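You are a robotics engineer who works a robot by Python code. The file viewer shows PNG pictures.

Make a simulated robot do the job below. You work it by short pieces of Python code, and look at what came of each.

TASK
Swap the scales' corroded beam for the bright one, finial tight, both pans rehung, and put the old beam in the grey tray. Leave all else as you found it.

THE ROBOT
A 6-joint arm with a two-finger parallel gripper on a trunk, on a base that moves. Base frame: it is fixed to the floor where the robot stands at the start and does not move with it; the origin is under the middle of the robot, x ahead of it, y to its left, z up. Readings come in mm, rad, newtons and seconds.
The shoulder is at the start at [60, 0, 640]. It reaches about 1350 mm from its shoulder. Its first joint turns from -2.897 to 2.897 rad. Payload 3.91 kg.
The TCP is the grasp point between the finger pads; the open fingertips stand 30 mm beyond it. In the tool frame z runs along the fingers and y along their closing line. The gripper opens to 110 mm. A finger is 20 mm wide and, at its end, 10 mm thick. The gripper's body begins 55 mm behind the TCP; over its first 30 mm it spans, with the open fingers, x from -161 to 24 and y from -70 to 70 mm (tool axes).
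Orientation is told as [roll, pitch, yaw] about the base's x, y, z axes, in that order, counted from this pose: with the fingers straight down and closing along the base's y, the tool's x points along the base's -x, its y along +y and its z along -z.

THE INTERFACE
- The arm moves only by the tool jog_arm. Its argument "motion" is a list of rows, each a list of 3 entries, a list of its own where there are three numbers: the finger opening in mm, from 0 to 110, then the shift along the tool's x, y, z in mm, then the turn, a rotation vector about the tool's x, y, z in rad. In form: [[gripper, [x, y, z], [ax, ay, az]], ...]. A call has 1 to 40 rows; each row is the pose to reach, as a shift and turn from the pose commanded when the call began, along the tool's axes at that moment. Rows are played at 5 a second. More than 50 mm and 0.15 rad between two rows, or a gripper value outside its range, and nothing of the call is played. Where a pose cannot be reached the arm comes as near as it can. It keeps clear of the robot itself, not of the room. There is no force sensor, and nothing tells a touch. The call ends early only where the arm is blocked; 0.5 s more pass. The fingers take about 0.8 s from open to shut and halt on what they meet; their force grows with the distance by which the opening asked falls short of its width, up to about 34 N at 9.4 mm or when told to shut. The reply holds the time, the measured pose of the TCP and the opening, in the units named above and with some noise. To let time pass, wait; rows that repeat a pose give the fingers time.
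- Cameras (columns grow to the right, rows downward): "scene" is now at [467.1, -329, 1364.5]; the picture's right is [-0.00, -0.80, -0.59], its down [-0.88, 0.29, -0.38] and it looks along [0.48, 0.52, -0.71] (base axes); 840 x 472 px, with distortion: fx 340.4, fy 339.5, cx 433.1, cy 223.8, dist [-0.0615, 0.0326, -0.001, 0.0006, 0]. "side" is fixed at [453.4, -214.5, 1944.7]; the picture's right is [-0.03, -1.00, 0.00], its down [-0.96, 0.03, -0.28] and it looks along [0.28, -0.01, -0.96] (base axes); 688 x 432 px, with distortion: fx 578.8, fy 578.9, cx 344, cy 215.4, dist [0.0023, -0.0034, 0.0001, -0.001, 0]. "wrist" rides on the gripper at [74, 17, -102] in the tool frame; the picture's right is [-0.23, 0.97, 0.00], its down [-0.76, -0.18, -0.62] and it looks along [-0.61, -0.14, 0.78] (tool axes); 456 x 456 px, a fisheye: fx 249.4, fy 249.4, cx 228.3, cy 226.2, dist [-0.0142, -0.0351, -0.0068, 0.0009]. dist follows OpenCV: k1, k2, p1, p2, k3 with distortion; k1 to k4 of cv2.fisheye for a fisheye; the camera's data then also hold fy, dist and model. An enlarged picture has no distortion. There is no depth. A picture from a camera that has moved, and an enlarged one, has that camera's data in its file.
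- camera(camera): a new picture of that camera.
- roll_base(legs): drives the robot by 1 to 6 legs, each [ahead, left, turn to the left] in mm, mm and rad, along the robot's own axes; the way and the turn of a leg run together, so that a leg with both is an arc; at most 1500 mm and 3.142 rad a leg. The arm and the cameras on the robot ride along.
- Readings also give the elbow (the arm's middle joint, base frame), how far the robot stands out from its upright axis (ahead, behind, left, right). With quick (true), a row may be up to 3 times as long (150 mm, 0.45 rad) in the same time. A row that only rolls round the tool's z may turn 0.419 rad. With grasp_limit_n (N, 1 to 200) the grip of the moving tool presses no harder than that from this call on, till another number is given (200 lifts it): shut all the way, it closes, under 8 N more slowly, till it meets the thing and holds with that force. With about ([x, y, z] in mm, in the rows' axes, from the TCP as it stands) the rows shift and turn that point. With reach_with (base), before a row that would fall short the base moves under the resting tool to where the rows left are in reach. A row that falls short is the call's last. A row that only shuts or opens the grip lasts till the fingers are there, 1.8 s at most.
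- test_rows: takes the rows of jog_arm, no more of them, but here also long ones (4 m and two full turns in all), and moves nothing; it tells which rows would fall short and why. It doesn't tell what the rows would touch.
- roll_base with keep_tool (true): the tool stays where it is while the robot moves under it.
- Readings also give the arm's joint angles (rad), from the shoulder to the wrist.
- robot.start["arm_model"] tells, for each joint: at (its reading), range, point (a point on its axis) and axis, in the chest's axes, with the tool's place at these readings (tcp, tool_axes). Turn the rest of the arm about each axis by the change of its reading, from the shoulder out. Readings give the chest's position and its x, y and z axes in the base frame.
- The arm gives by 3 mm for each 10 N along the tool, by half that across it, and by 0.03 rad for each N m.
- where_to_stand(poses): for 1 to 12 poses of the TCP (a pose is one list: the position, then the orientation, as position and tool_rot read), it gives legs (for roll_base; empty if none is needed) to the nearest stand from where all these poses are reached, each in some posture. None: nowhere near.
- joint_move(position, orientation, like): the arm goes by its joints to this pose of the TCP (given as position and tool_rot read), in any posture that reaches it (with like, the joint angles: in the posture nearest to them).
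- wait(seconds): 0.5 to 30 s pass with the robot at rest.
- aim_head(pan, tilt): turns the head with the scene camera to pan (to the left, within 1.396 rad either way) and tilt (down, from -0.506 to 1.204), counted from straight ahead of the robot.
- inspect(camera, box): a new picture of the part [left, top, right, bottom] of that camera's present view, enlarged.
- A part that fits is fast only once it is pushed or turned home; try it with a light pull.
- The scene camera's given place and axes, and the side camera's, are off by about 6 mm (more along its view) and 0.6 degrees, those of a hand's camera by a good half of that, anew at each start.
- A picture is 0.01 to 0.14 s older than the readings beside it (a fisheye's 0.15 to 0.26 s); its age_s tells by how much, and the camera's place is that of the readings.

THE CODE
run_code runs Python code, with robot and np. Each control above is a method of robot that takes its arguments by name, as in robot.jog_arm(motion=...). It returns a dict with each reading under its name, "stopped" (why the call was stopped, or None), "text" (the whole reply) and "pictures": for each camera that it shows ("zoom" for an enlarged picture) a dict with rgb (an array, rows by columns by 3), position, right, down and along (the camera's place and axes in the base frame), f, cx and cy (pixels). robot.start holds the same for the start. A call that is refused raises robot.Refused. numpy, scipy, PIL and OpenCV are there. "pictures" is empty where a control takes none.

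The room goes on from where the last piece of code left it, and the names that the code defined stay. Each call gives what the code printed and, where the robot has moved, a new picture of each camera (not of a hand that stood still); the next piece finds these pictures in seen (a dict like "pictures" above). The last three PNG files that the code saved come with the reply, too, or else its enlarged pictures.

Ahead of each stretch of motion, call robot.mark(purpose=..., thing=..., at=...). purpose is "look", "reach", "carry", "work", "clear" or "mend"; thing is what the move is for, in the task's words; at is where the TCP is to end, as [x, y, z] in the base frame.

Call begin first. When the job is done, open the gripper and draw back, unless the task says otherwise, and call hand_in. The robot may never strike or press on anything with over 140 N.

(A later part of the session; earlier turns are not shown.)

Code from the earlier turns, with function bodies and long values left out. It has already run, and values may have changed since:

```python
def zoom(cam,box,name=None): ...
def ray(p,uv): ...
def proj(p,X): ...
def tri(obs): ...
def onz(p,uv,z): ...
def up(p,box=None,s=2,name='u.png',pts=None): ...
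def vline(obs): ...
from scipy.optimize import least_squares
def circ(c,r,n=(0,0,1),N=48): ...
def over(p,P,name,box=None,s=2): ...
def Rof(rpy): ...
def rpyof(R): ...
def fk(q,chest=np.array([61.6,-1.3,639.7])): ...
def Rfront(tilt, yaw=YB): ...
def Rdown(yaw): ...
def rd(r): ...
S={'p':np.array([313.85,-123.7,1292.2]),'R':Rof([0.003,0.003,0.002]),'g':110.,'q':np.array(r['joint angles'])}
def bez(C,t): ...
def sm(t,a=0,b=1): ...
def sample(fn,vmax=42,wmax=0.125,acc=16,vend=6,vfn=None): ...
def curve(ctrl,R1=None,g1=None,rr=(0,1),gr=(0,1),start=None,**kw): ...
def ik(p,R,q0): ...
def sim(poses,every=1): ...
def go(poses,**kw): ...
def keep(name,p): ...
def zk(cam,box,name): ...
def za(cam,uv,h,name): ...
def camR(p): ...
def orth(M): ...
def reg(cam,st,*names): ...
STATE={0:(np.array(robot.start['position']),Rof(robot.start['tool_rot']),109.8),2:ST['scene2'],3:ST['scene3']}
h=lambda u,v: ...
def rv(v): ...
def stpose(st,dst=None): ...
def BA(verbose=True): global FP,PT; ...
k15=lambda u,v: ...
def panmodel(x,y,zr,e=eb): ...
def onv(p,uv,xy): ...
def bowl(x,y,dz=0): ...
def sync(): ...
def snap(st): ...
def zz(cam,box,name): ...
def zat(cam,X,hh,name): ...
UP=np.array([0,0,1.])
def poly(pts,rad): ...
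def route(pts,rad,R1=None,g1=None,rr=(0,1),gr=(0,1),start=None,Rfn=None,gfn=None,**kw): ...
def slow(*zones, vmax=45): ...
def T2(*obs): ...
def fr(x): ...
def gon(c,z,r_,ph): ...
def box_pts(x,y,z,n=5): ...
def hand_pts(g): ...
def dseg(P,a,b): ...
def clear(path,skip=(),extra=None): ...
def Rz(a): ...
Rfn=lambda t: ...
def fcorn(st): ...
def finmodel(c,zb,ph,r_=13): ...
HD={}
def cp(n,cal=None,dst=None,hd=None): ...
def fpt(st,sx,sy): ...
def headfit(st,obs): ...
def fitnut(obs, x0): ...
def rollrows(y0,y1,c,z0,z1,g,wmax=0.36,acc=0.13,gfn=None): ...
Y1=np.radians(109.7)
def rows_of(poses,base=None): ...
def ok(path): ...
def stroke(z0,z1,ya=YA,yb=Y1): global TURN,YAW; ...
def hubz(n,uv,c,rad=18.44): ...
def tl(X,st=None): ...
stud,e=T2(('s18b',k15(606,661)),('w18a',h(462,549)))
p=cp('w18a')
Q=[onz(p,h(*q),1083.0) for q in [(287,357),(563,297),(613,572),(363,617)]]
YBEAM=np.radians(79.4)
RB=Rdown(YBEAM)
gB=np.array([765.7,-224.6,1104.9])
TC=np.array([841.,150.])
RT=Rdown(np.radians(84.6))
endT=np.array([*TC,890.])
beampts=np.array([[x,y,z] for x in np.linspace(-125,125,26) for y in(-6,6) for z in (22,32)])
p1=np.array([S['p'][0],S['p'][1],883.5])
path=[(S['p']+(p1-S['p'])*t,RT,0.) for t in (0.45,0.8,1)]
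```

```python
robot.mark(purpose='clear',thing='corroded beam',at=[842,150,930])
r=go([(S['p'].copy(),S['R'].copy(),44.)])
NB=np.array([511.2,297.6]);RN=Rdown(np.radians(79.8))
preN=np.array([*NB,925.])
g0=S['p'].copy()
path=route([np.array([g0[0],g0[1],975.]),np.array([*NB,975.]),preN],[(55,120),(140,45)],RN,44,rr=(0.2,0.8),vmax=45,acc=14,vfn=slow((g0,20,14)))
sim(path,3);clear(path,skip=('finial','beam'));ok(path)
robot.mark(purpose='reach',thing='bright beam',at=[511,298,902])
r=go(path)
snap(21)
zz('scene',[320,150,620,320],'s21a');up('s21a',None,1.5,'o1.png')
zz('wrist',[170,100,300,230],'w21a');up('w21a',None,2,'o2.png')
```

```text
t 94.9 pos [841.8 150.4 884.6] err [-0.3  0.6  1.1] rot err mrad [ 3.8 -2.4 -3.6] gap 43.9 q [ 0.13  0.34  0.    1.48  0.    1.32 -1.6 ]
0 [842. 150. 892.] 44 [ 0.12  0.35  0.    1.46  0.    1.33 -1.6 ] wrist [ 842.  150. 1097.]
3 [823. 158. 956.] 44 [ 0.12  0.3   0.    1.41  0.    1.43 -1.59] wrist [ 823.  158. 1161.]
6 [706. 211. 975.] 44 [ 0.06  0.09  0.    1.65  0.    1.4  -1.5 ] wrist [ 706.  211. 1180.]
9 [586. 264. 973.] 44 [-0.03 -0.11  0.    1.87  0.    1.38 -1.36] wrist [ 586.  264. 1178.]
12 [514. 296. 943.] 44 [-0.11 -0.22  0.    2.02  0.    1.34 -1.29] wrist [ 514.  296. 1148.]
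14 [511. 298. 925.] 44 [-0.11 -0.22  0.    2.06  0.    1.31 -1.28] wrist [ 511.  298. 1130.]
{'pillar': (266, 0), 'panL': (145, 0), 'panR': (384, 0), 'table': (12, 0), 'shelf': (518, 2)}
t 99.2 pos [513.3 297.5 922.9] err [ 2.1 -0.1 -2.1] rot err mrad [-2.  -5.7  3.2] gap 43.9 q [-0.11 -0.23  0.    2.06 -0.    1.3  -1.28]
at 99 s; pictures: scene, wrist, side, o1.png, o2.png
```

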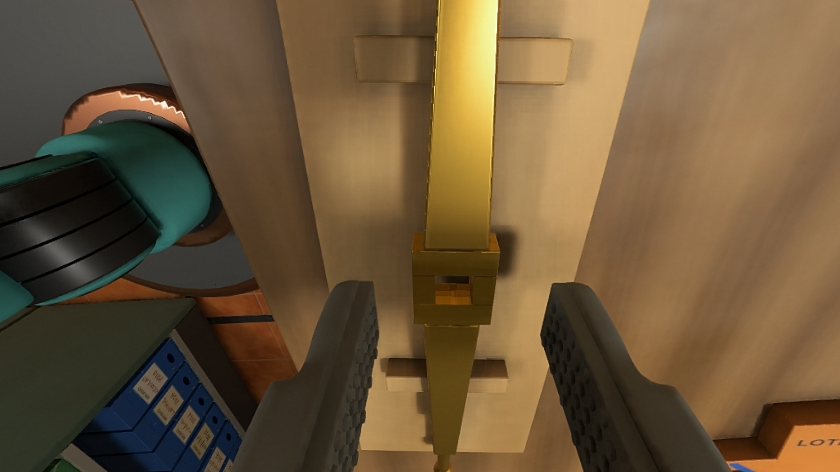

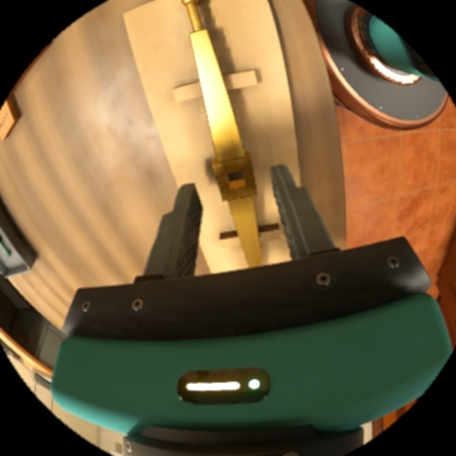

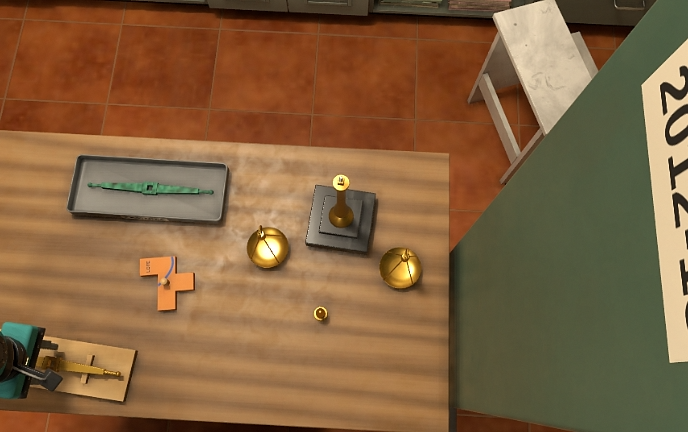

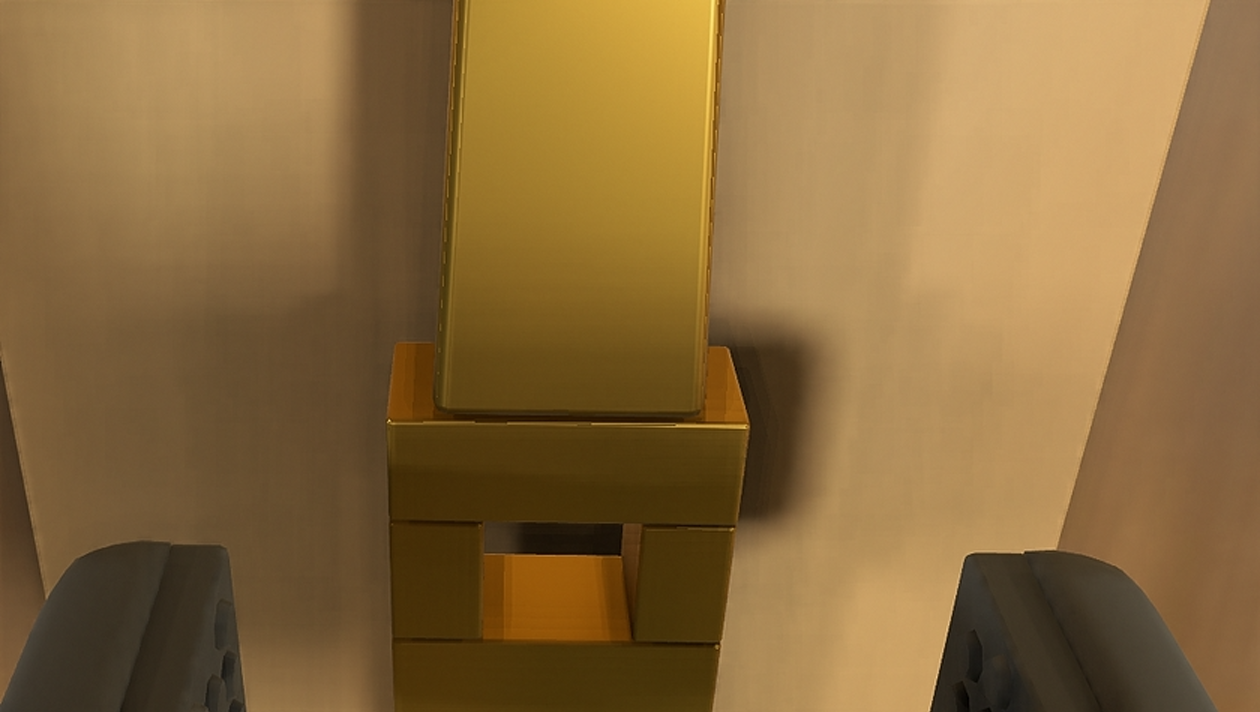

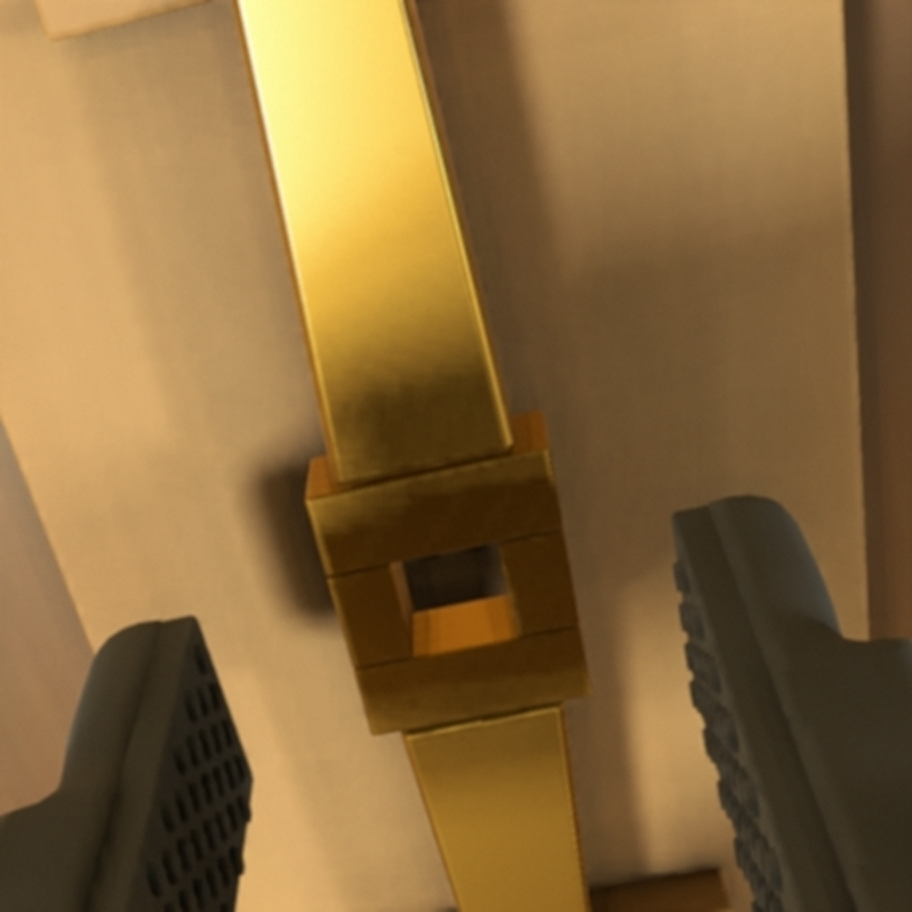

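```python
headfit(21,[((-1,1),'s21a',k15(227,546)),((-1,-1),'s21a',k15(967,554))])
HH=5.3
def fithub(obs,st):
    # obs: (a,b) hub-frame point on top face (a along tool x, b along tool y), picture, uv ; result in the tool frame
    pm,Rm_=stpose(st)
    def f(x):
        r_=[]
        for q,n,uv in obs:
            q=np.r_[q,0][:3]
            X=pm+Rm_@(x[:3]+rv(np.array([0,x[4],x[3]]))@np.array(q,float));r_+=list(proj(cp(n),X)-uv)
        return np.r_[r_,x[4]*100]
    s=least_squares(f,[0,0,30,0,0]);print('hub in tool',s.x[:3].round(2),'yaw deg',np.degrees(s.x[3]).round(2),'pitch deg',np.degrees(s.x[4]).round(2),'rms',np.sqrt(np.mean(s.fun**2)).round(2));return s.x
ob=[((-14,12),'s21a',k15(387,421)),((-14,-12),'s21a',k15(749,425)),((-HH,HH),'s21a',k15(483,522)),((-HH,-HH),'s21a',k15(642,525)),((HH,HH),'s21a',k15(481,639)),((HH,-HH),'s21a',k15(634,642)),
((14,-12),'w21a',h(306,500)),((14,12),'w21a',h(549,450)),((-14,12),'w21a',h(589,694)),((-14,-12),'w21a',h(372,735)),((HH,-HH),'w21a',h(391,563)),((HH,HH),'w21a',h(499,544)),((-HH,HH),'w21a',h(522,637)),((-HH,-HH),'w21a',h(413,657))]
x=fithub(ob,21)
hubW=S['pm']+S['Rm']@x[:3];yawW=rpyof(S['Rm']@Rz(x[3]))[2];print(hubW,np.degrees(yawW))
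ob18=[((-14,12),'s18a',k15(372,448)),((-14,-12),'s18a',k15(807,456)),((-HH,HH),'s18a',k15(494,562)),((-HH,-HH),'s18a',k15(677,567)),((HH,HH),'s18a',k15(487,687)),((HH,-HH),'s18a',k15(666,690)),
((14,-12),'w18a',h(287,357)),((14,12),'w18a',h(563,297)),((-14,12),'w18a',h(613,572)),((-14,-12),'w18a',h(363,617)),((HH,-HH),'w18a',h(385,430)),((HH,HH),'w18a',h(507,405)),((-HH,HH),'w18a',h(526,510)),((-HH,-HH),'w18a',h(411,532))]
x18=fithub(ob18,18);print(np.degrees(rpyof(STATE[18][1]@Rz(x18[3]))[2]),STATE[18][0]+STATE[18][1]@x18[:3])
```

```text
head 21 [-4.1  8.5] res [-0.5 -0.7  0.4  0.7]
hub in tool [ 0.9   1.35 38.78] yaw deg 0.08 pitch deg 0.05 rms 2.02
[512.032 296.77  884.11 ] 79.90324215228782
hub in tool [ 1.85  0.79 20.94] yaw deg 0.1 pitch deg 0.46 rms 1.47
79.65620919031394 [ 765.562 -224.537 1083.056]
at 99 s; pictures: none, as the robot has not moved
```

```python
sync()
RN=Rdown(yawW)
gN=hubW+np.array([0,0,22.0])
path=curve([np.array([gN[0],gN[1],gN[2]+8]),gN],RN,34,vmax=10,acc=7)+[(gN,RN,0.)]
r=go(path,grasp_limit_n=30)
snap(22)
zz('scene',[340,235,590,375],'s22a');up('s22a',None,1.5,'o1.png')
zz('wrist',[185,140,285,240],'w22a');up('w22a',None,2,'o2.png')
```

```text
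t 101.3 pos [510.5 296.8 906. ] err [-1.5  0.  -0.1] rot err mrad [ 1.8 -1.3 -2.6] gap 24.0 q [-0.11 -0.22  0.    2.09  0.    1.27 -1.28]
at 101 s; pictures: scene, wrist, side, o1.png, o2.png
```

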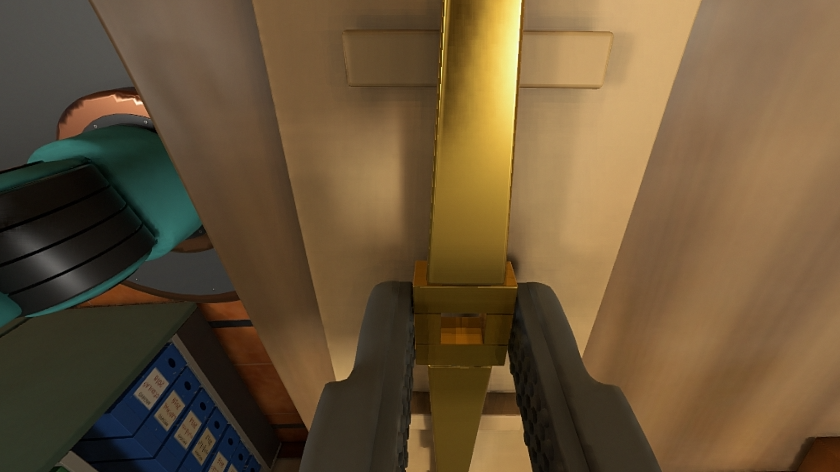

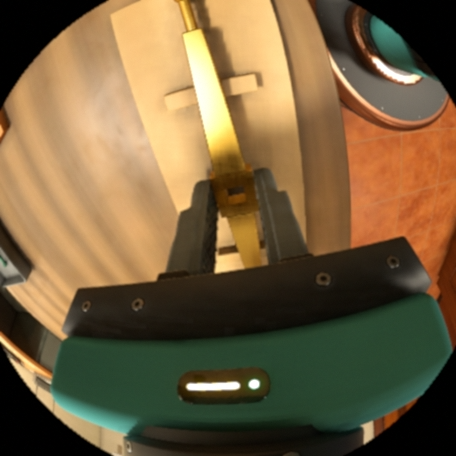

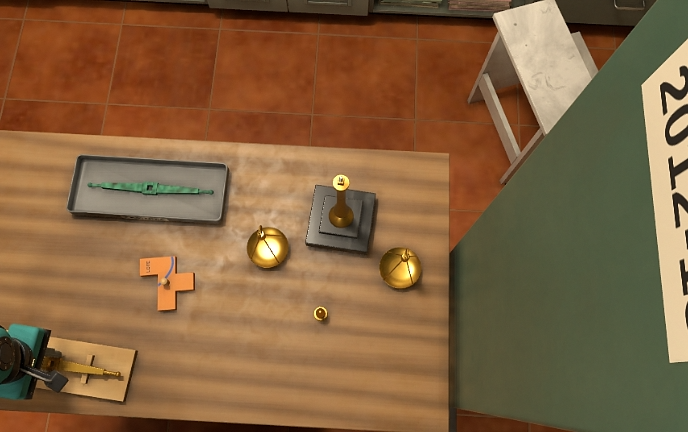

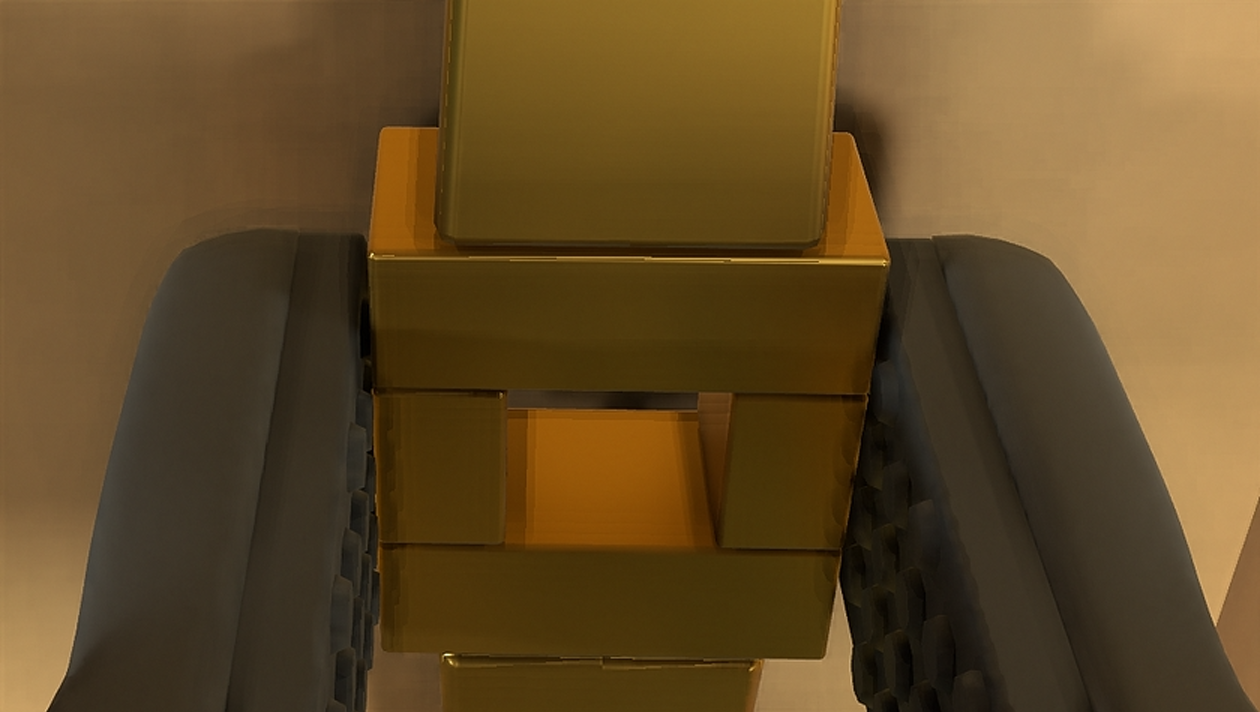

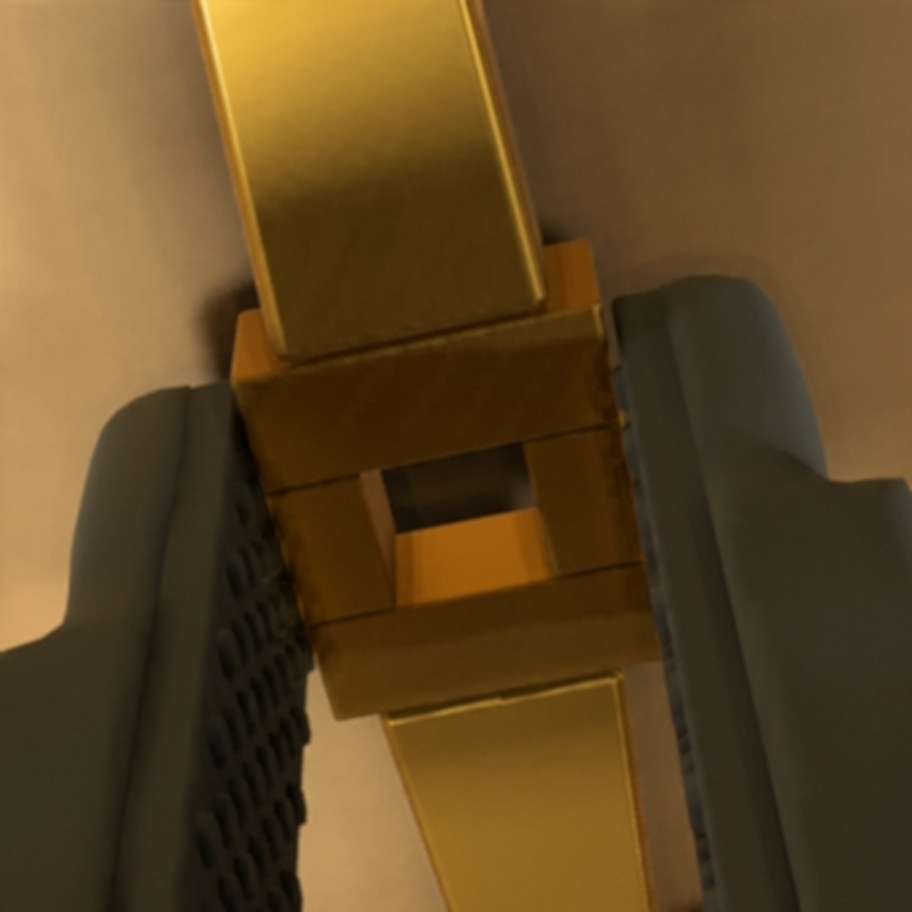

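```python
HD[22]=HD[21].copy()
ob=[((-14,12),'s22a',k15(368,257)),((-14,-12),'s22a',k15(890,262)),((-HH,HH),'s22a',k15(507,390)),((-HH,-HH),'s22a',k15(735,393)),((HH,HH),'s22a',k15(503,545)),((HH,-HH),'s22a',k15(717,548)),((14,12),'s22a',k15(382,652)),((14,-12),'s22a',k15(825,659)),
((14,-12),'w22a',h(233,381)),((14,12),'w22a',h(601,305)),((-14,-12),'w22a',h(336,719)),((HH,-HH),'w22a',h(360,473)),((HH,HH),'w22a',h(523,443)),((-HH,HH),'w22a',h(553,577)),((-HH,-HH),'w22a',h(394,607))]
HUB=fithub(ob,22)
STUD=np.array([765.7,-224.2,1096.3])
RB=Rdown(np.radians(79.65))@Rz(-HUB[3])
hov=np.array([STUD[0],STUD[1],STUD[2]+5+10])-RB@HUB[:3]
g0=S['p'].copy()
path=route([np.array([g0[0],g0[1],1010.]),np.array([660,-10,1152.]),np.array([hov[0],hov[1],1152.]),hov],[(80,120),(120,120),(60,17)],RB,0,vmax=45,acc=14,vfn=slow((g0,15,9),(hov,15,8)))
sim(path,3);clear(path,skip=('finial','beam'),extra=beampts);ok(path)
robot.mark(purpose='carry',thing='bright beam',at=[765.7,-224.2,1105])
r=go(path)
snap(23)
zz('scene',[320,190,620,360],'s23a');up('s23a',None,1.5,'o1.png')
zz('wrist',[185,140,285,240],'w23a');up('w23a',None,2,'o2.png')
zz('wrist',[160,50,310,200],'w23b');up('w23b',None,2,'o3.png')
```

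```text
hub in tool [-0.62 -0.04 22.74] yaw deg 0.07 pitch deg -0.38 rms 1.77
0 [512. 297. 913.] 0 [-0.11 -0.22  0.    2.07  0.    1.29 -1.29] wrist [ 512.  297. 1118.]
3 [515. 290. 969.] 0 [-0.09 -0.23  0.    1.98  0.    1.39 -1.3 ] wrist [ 515.  290. 1174.]
6 [ 557.  203. 1053.] 0 [ 0.09 -0.16  0.    1.77  0.    1.53 -1.49] wrist [ 557.  203. 1258.]
9 [ 611.   92. 1105.] 0 [ 0.28 -0.03  0.    1.55  0.    1.63 -1.67] wrist [ 611.   92. 1310.]
12 [ 666.  -22. 1143.] 0 [ 0.42  0.14  0.    1.28  0.    1.72 -1.81] wrist [ 666.  -22. 1348.]
15 [ 724. -140. 1152.] 0 [ 0.53  0.36  0.    0.97  0.    1.82 -1.92] wrist [ 724. -140. 1357.]
18 [ 758. -210. 1148.] 0 [ 0.58  0.52  0.    0.73 -0.    1.9  -1.97] wrist [ 758. -210. 1353.]
21 [ 766. -225. 1134.] 0 [ 0.59  0.54  0.    0.72 -0.    1.89 -1.98] wrist [ 766. -225. 1339.]
{'pillar': (4, 21), 'panL': (131, 13), 'panR': (133, 21), 'table': (31, 0), 'shelf': (106, 21)}
t 106.9 pos [ 762.5 -226.5 1132.1] err [-3.  -1.7 -1.9] rot err mrad [ 3.1  0.4 -1.3] gap 24.0 q [ 0.59  0.52  0.    0.75  0.    1.87 -1.98]
at 107 s; pictures: scene, wrist, side, o1.png, o2.png, o3.png
```

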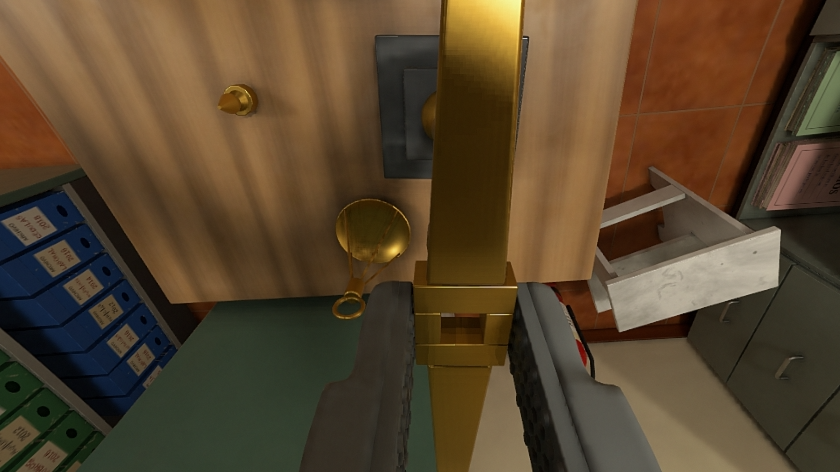

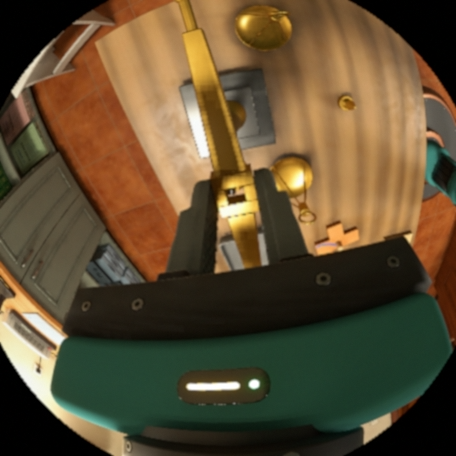

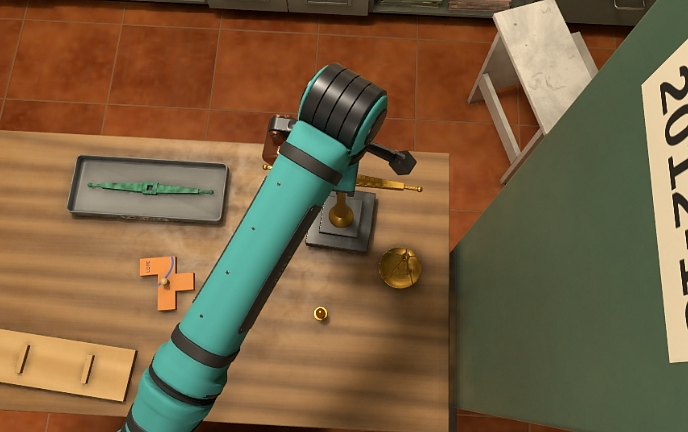

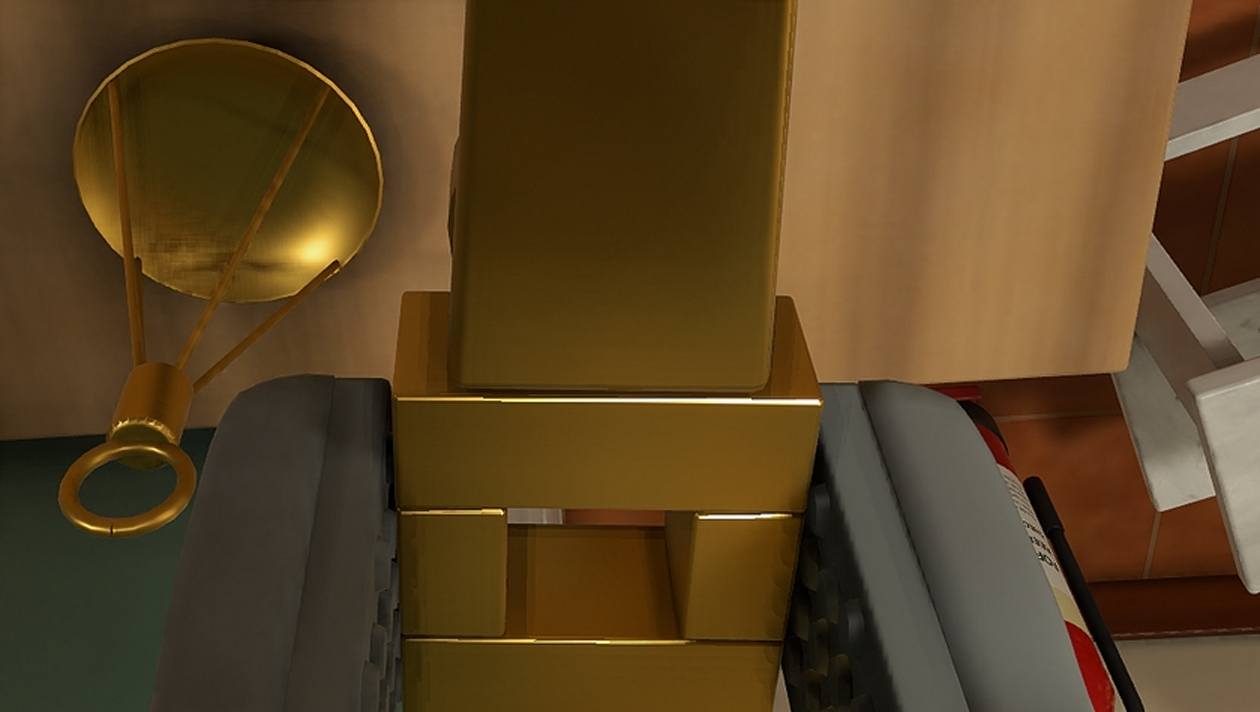

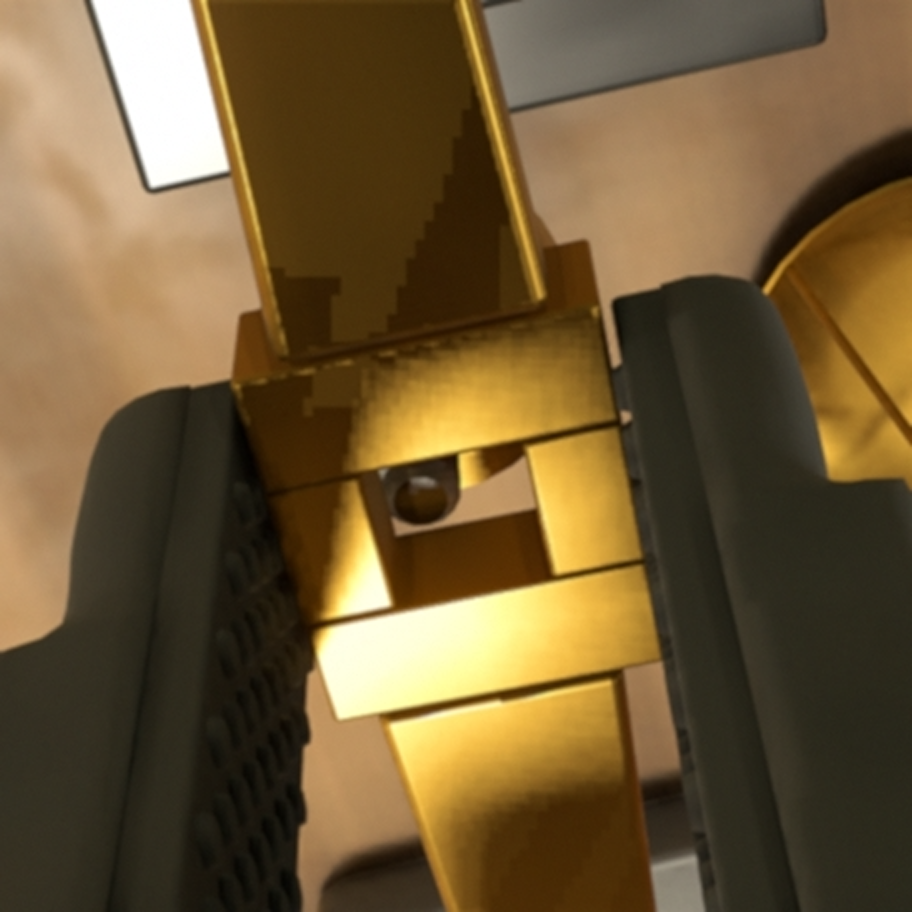

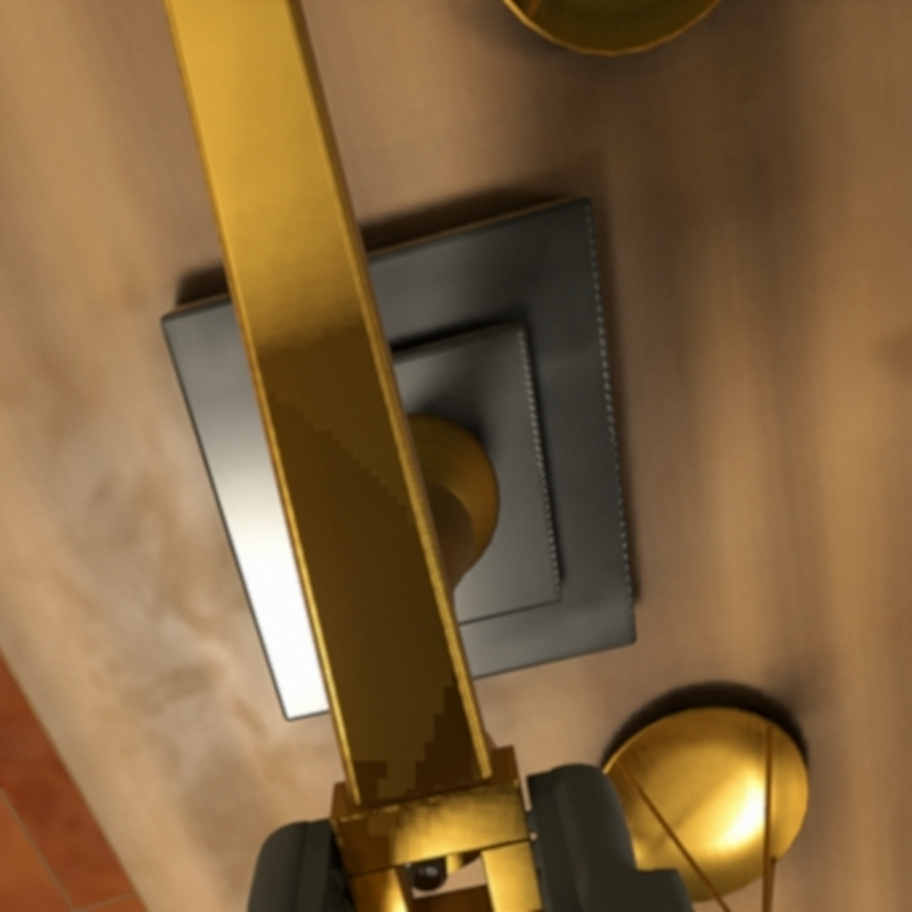

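```python
X=onz(cp('w23a'),h(421,498),1096.3);print(X,tl(X),'hub',HUB[:3])
sync()
SX=(X+STUD)/2;SX=0.6*X+0.4*STUD
t1=np.array([SX[0],SX[1],1085.3+10])-RB@HUB[:3];print(t1)
path=route([np.array([t1[0],t1[1],S['p'][2]-1]),t1],[(2,2)],RB,0,vmax=5,acc=4)
r=go(path)
snap(24)
zz('scene',[340,235,590,375],'s24a');up('s24a',None,1.5,'o1.png')
zz('wrist',[185,140,285,240],'w24a');up('w24a',None,2,'o2.png')
```

```text
[ 766.964 -221.628 1096.3  ] [-5.488 -3.551 35.813] hub [-0.623 -0.044 22.745]
[ 766.304 -223.262 1118.045]
t 108.3 pos [ 765.8 -223.8 1117.8] err [-0.5 -0.5 -0.2] rot err mrad [ 3.1  0.4 -1.3] gap 24.0 q [ 0.59  0.51  0.    0.79  0.    1.84 -1.98]
at 108 s; pictures: scene, wrist, side, o1.png, o2.png
```

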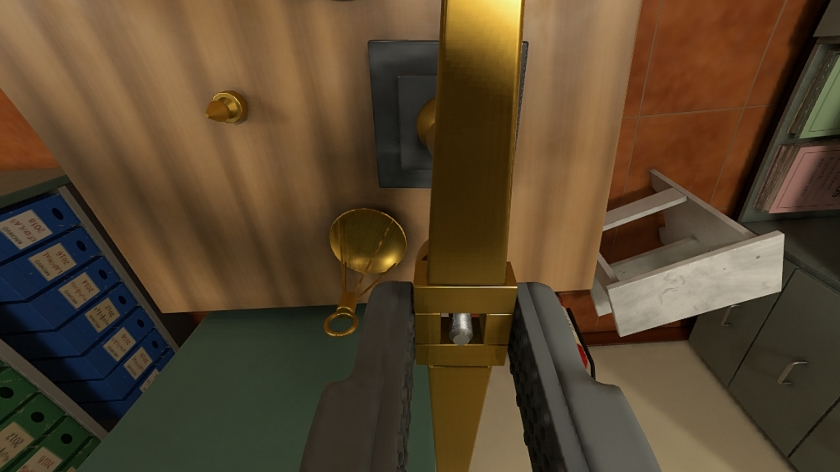

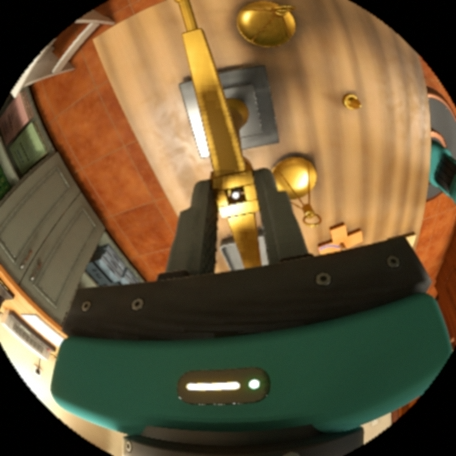

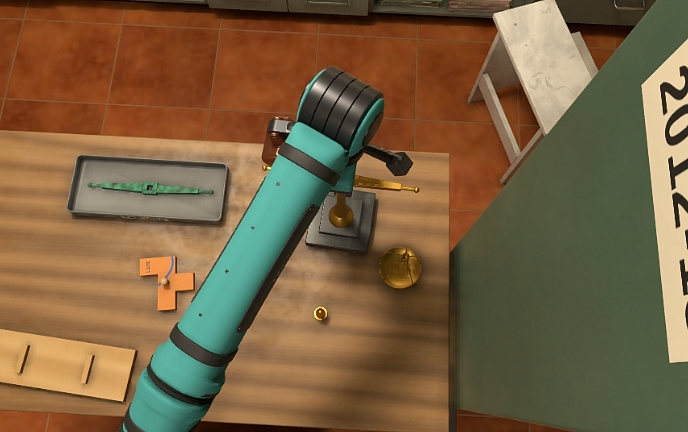

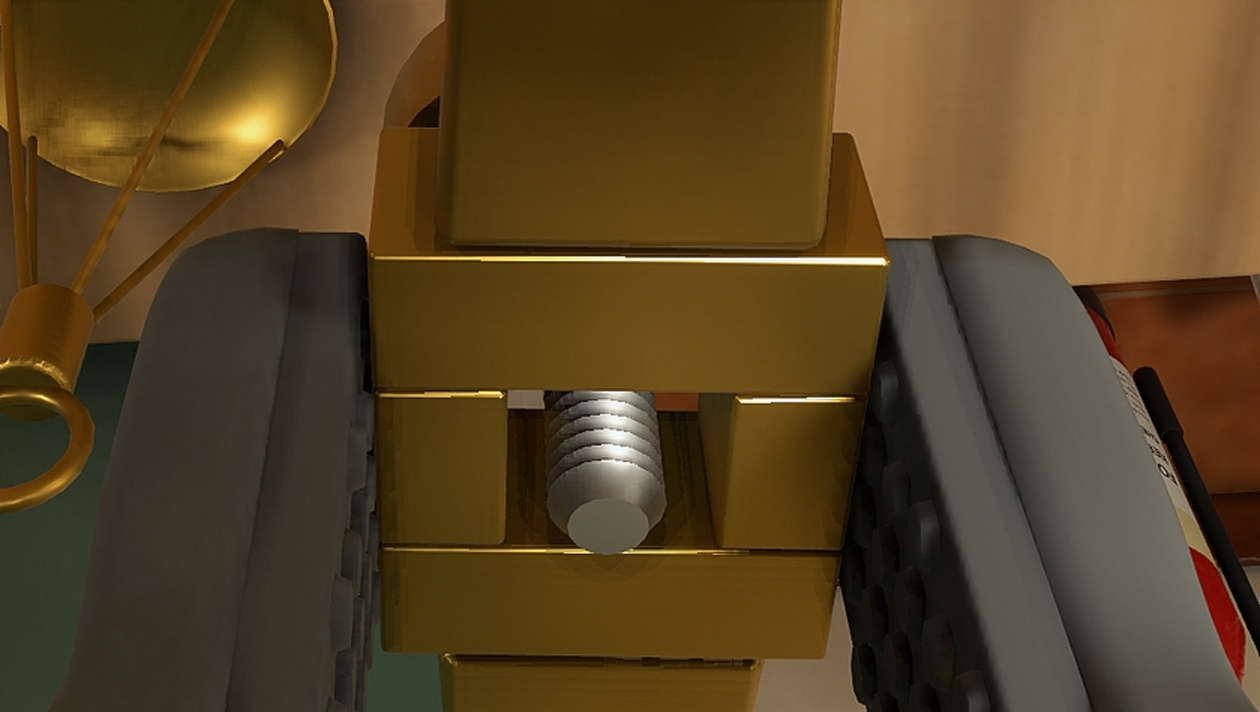

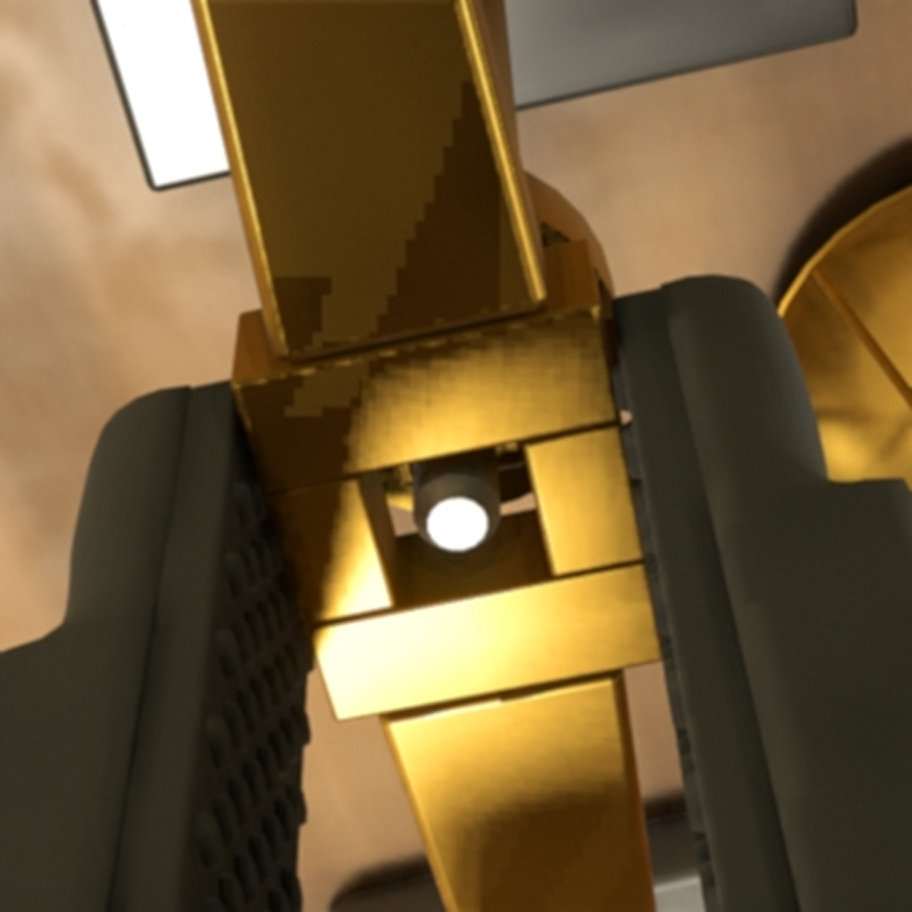

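```python
HD[24]=HD[21].copy()
X,e=T2(('s24a',k15(608,526)),('w24a',h(457,524)));d=tl(X)-HUB[:3];print(X,tl(X),e,'offset',d)
assert np.linalg.norm(d[:2])<2.2
dW=S['Rm']@np.array([d[0]-0.15,d[1],0]);dW[2]=0
drop=13.1+d[2]   # seated: stud top is 13.1 above hub top
print(dW,drop)
p0=S['p'].copy();R_=S['R'].copy()
path=[(p0+dW-UP*z,R_,0.) for z in (0.3,1.5,3,5,7.5,10,drop,drop+1.0)]
robot.mark(purpose='work',thing='bright beam',at=[float(x) for x in path[-1][0]])
r=go(path)
snap(25)
zz('scene',[340,260,590,400],'s25a');up('s25a',None,1.5,'o1.png')
zz('wrist',[185,140,285,240],'w25a');up('w25a',None,2,'o2.png')
```

```text
[ 765.41  -224.521 1097.102] [ 0.842  0.234 20.695] [0.1, 0.1] offset [ 1.465  0.278 -2.049]
[-0.51  -1.244  0.   ] 11.050706942592461
t 110.1 pos [ 765.1 -223.9 1105.7] err [-0.7  0.6 -0.3] rot err mrad [ 2.5  2.6 -0.3] gap 24.0 q [ 0.59  0.5   0.    0.83  0.    1.81 -1.98]
at 110 s; pictures: scene, wrist, side, o1.png, o2.png
```

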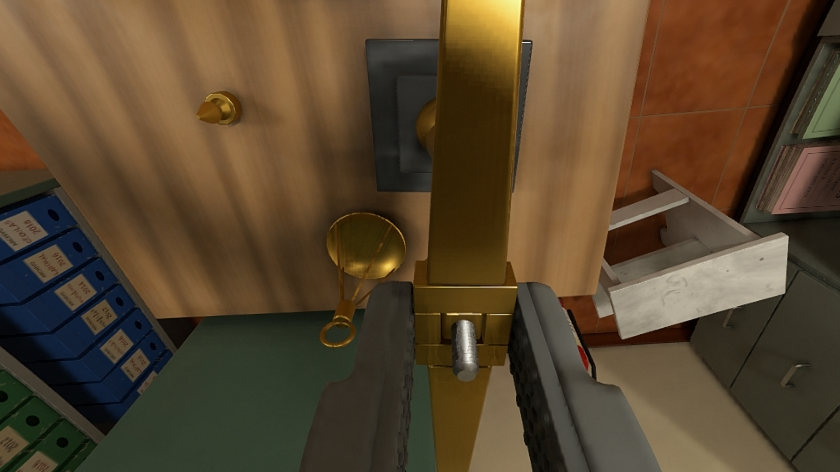

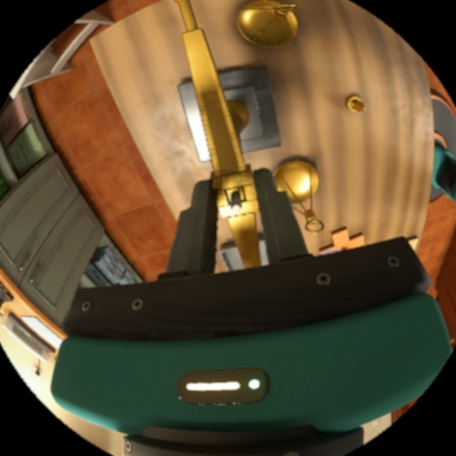

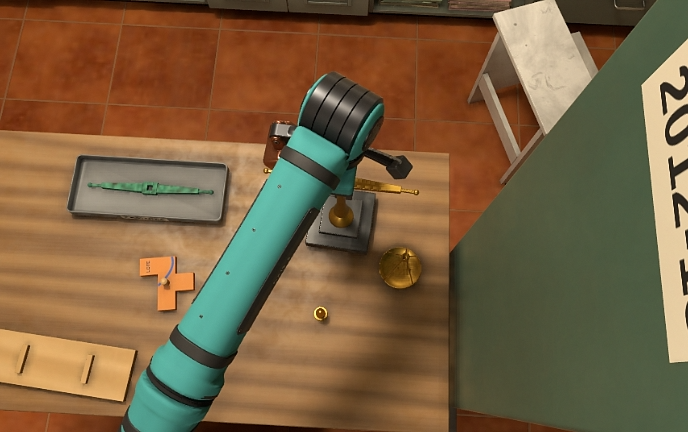

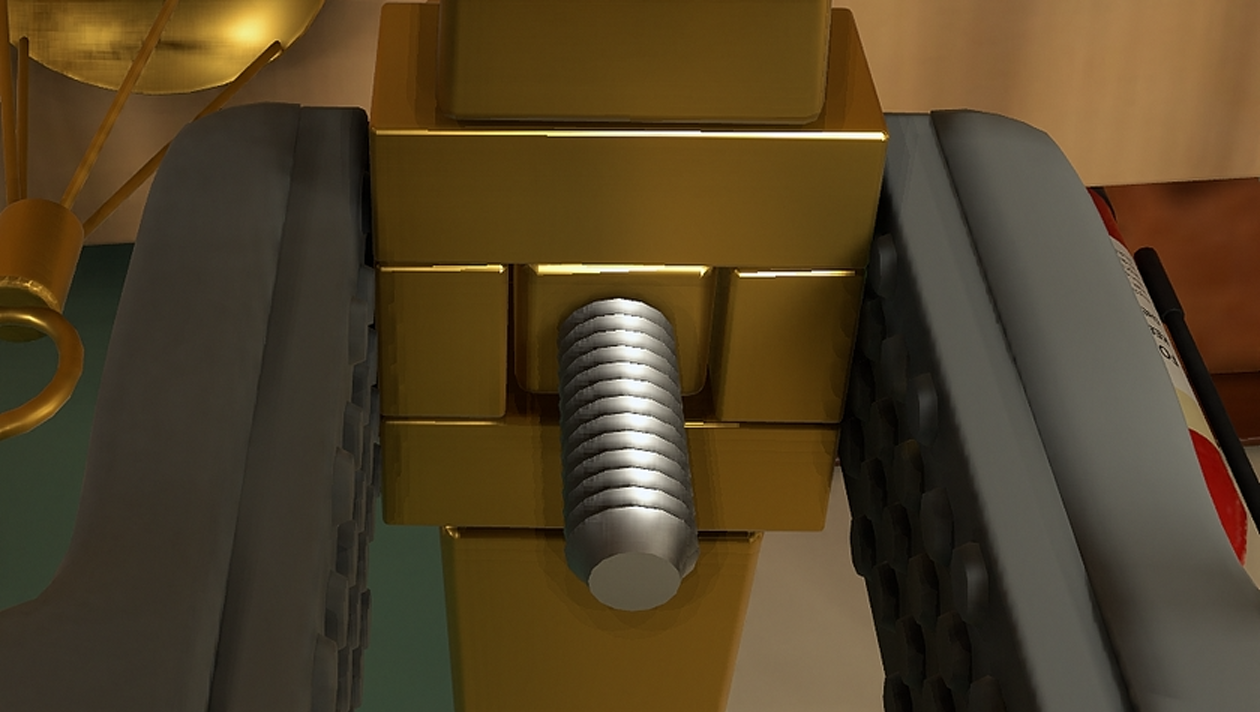

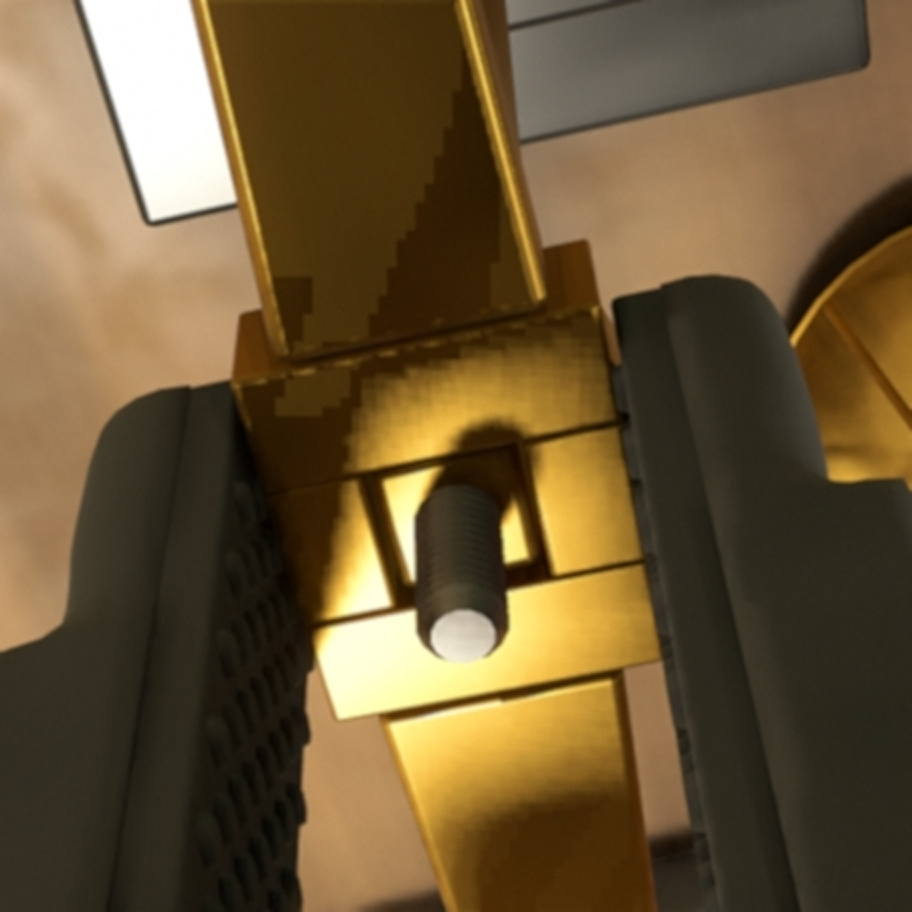

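```python
HD[25]=HD[21].copy()
X,e=T2(('s25a',k15(633,581)),('w25a',h(463,634)));d=tl(X)-HUB[:3];print(X,tl(X),e,'offset',d)
assert abs(d[2]+13.1)<0.7
STUD2=X.copy()
robot.mark(purpose='clear',thing='bright beam',at=[765,-224,1145])
r=go([(S['p'].copy(),S['R'].copy(),44.)])
sync()
preK=np.array([584.3,-180.0,908.])
g0=S['p'].copy()
path=route([np.array([g0[0],g0[1],1150.]),np.array([592,-182,1135.]),preK],[(22,40),(95,130)],Rdown(Y1),44,rr=(0.2,0.8),vmax=45,acc=14,vfn=slow((g0,20,12),(preK,15,12)))
sim(path,3);clear(path,skip=('finial',));ok(path)
robot.mark(purpose='reach',thing='finial',at=[584,-180,882.5])
r=go(path)
snap(26)
zz('scene',[320,190,620,380],'s26a');up('s26a',None,1.5,'o1.png')
zz('wrist',[180,125,290,235],'w26a');up('w26a',None,2,'o2.png')
zz('side',[250,145,435,261],'d26');up('d26',None,1.5,'o3.png')
```

```text
[ 765.219 -223.457 1095.93 ] [-0.437 -0.068  9.771] [0.0, 0.0] offset [  0.186  -0.023 -12.974]
t 110.6 pos [ 765.8 -224.4 1104.8] err [ 0.   0.1 -1.2] rot err mrad [ 2.5  2.6 -0.3] gap 43.6 q [ 0.59  0.5   0.    0.83  0.    1.81 -1.98]
0 [ 766. -224. 1113.] 44 [ 0.59  0.52  0.    0.79  0.    1.84 -1.98] wrist [ 766. -225. 1318.]
3 [ 732. -216. 1147.] 44 [ 0.6   0.47  0.    0.81  0.    1.87 -2.  ] wrist [ 732. -217. 1352.]
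6 [ 619. -189. 1111.] 44 [ 0.66  0.22  0.    1.24 -0.    1.69 -2.29] wrist [ 620. -189. 1316.]
9 [ 587. -181.  998.] 44 [ 0.68  0.15  0.    1.54 -0.    1.46 -2.59] wrist [ 587. -181. 1203.]
12 [ 585. -180.  924.] 44 [ 0.68  0.15  0.    1.67 -0.    1.32 -2.6 ] wrist [ 585. -180. 1129.]
14 [ 584. -180.  908.] 44 [ 0.68  0.16  0.    1.69 -0.    1.29 -2.6 ] wrist [ 584. -180. 1113.]
{'beam': (13, 0), 'pillar': (8, 0), 'panL': (75, 13), 'panR': (64, 14), 'table': (28, 14), 'shelf': (134, 2)}
t 114.1 pos [ 584.8 -180.4  909.2] err [ 0.5 -0.4  1.2] rot err mrad [-0.3 -2.2 -5.6] gap 43.6 q [ 0.69  0.15  0.    1.7   0.    1.29 -2.6 ]
at 114 s; pictures: scene, wrist, side, o1.png, o2.png, o3.png
```

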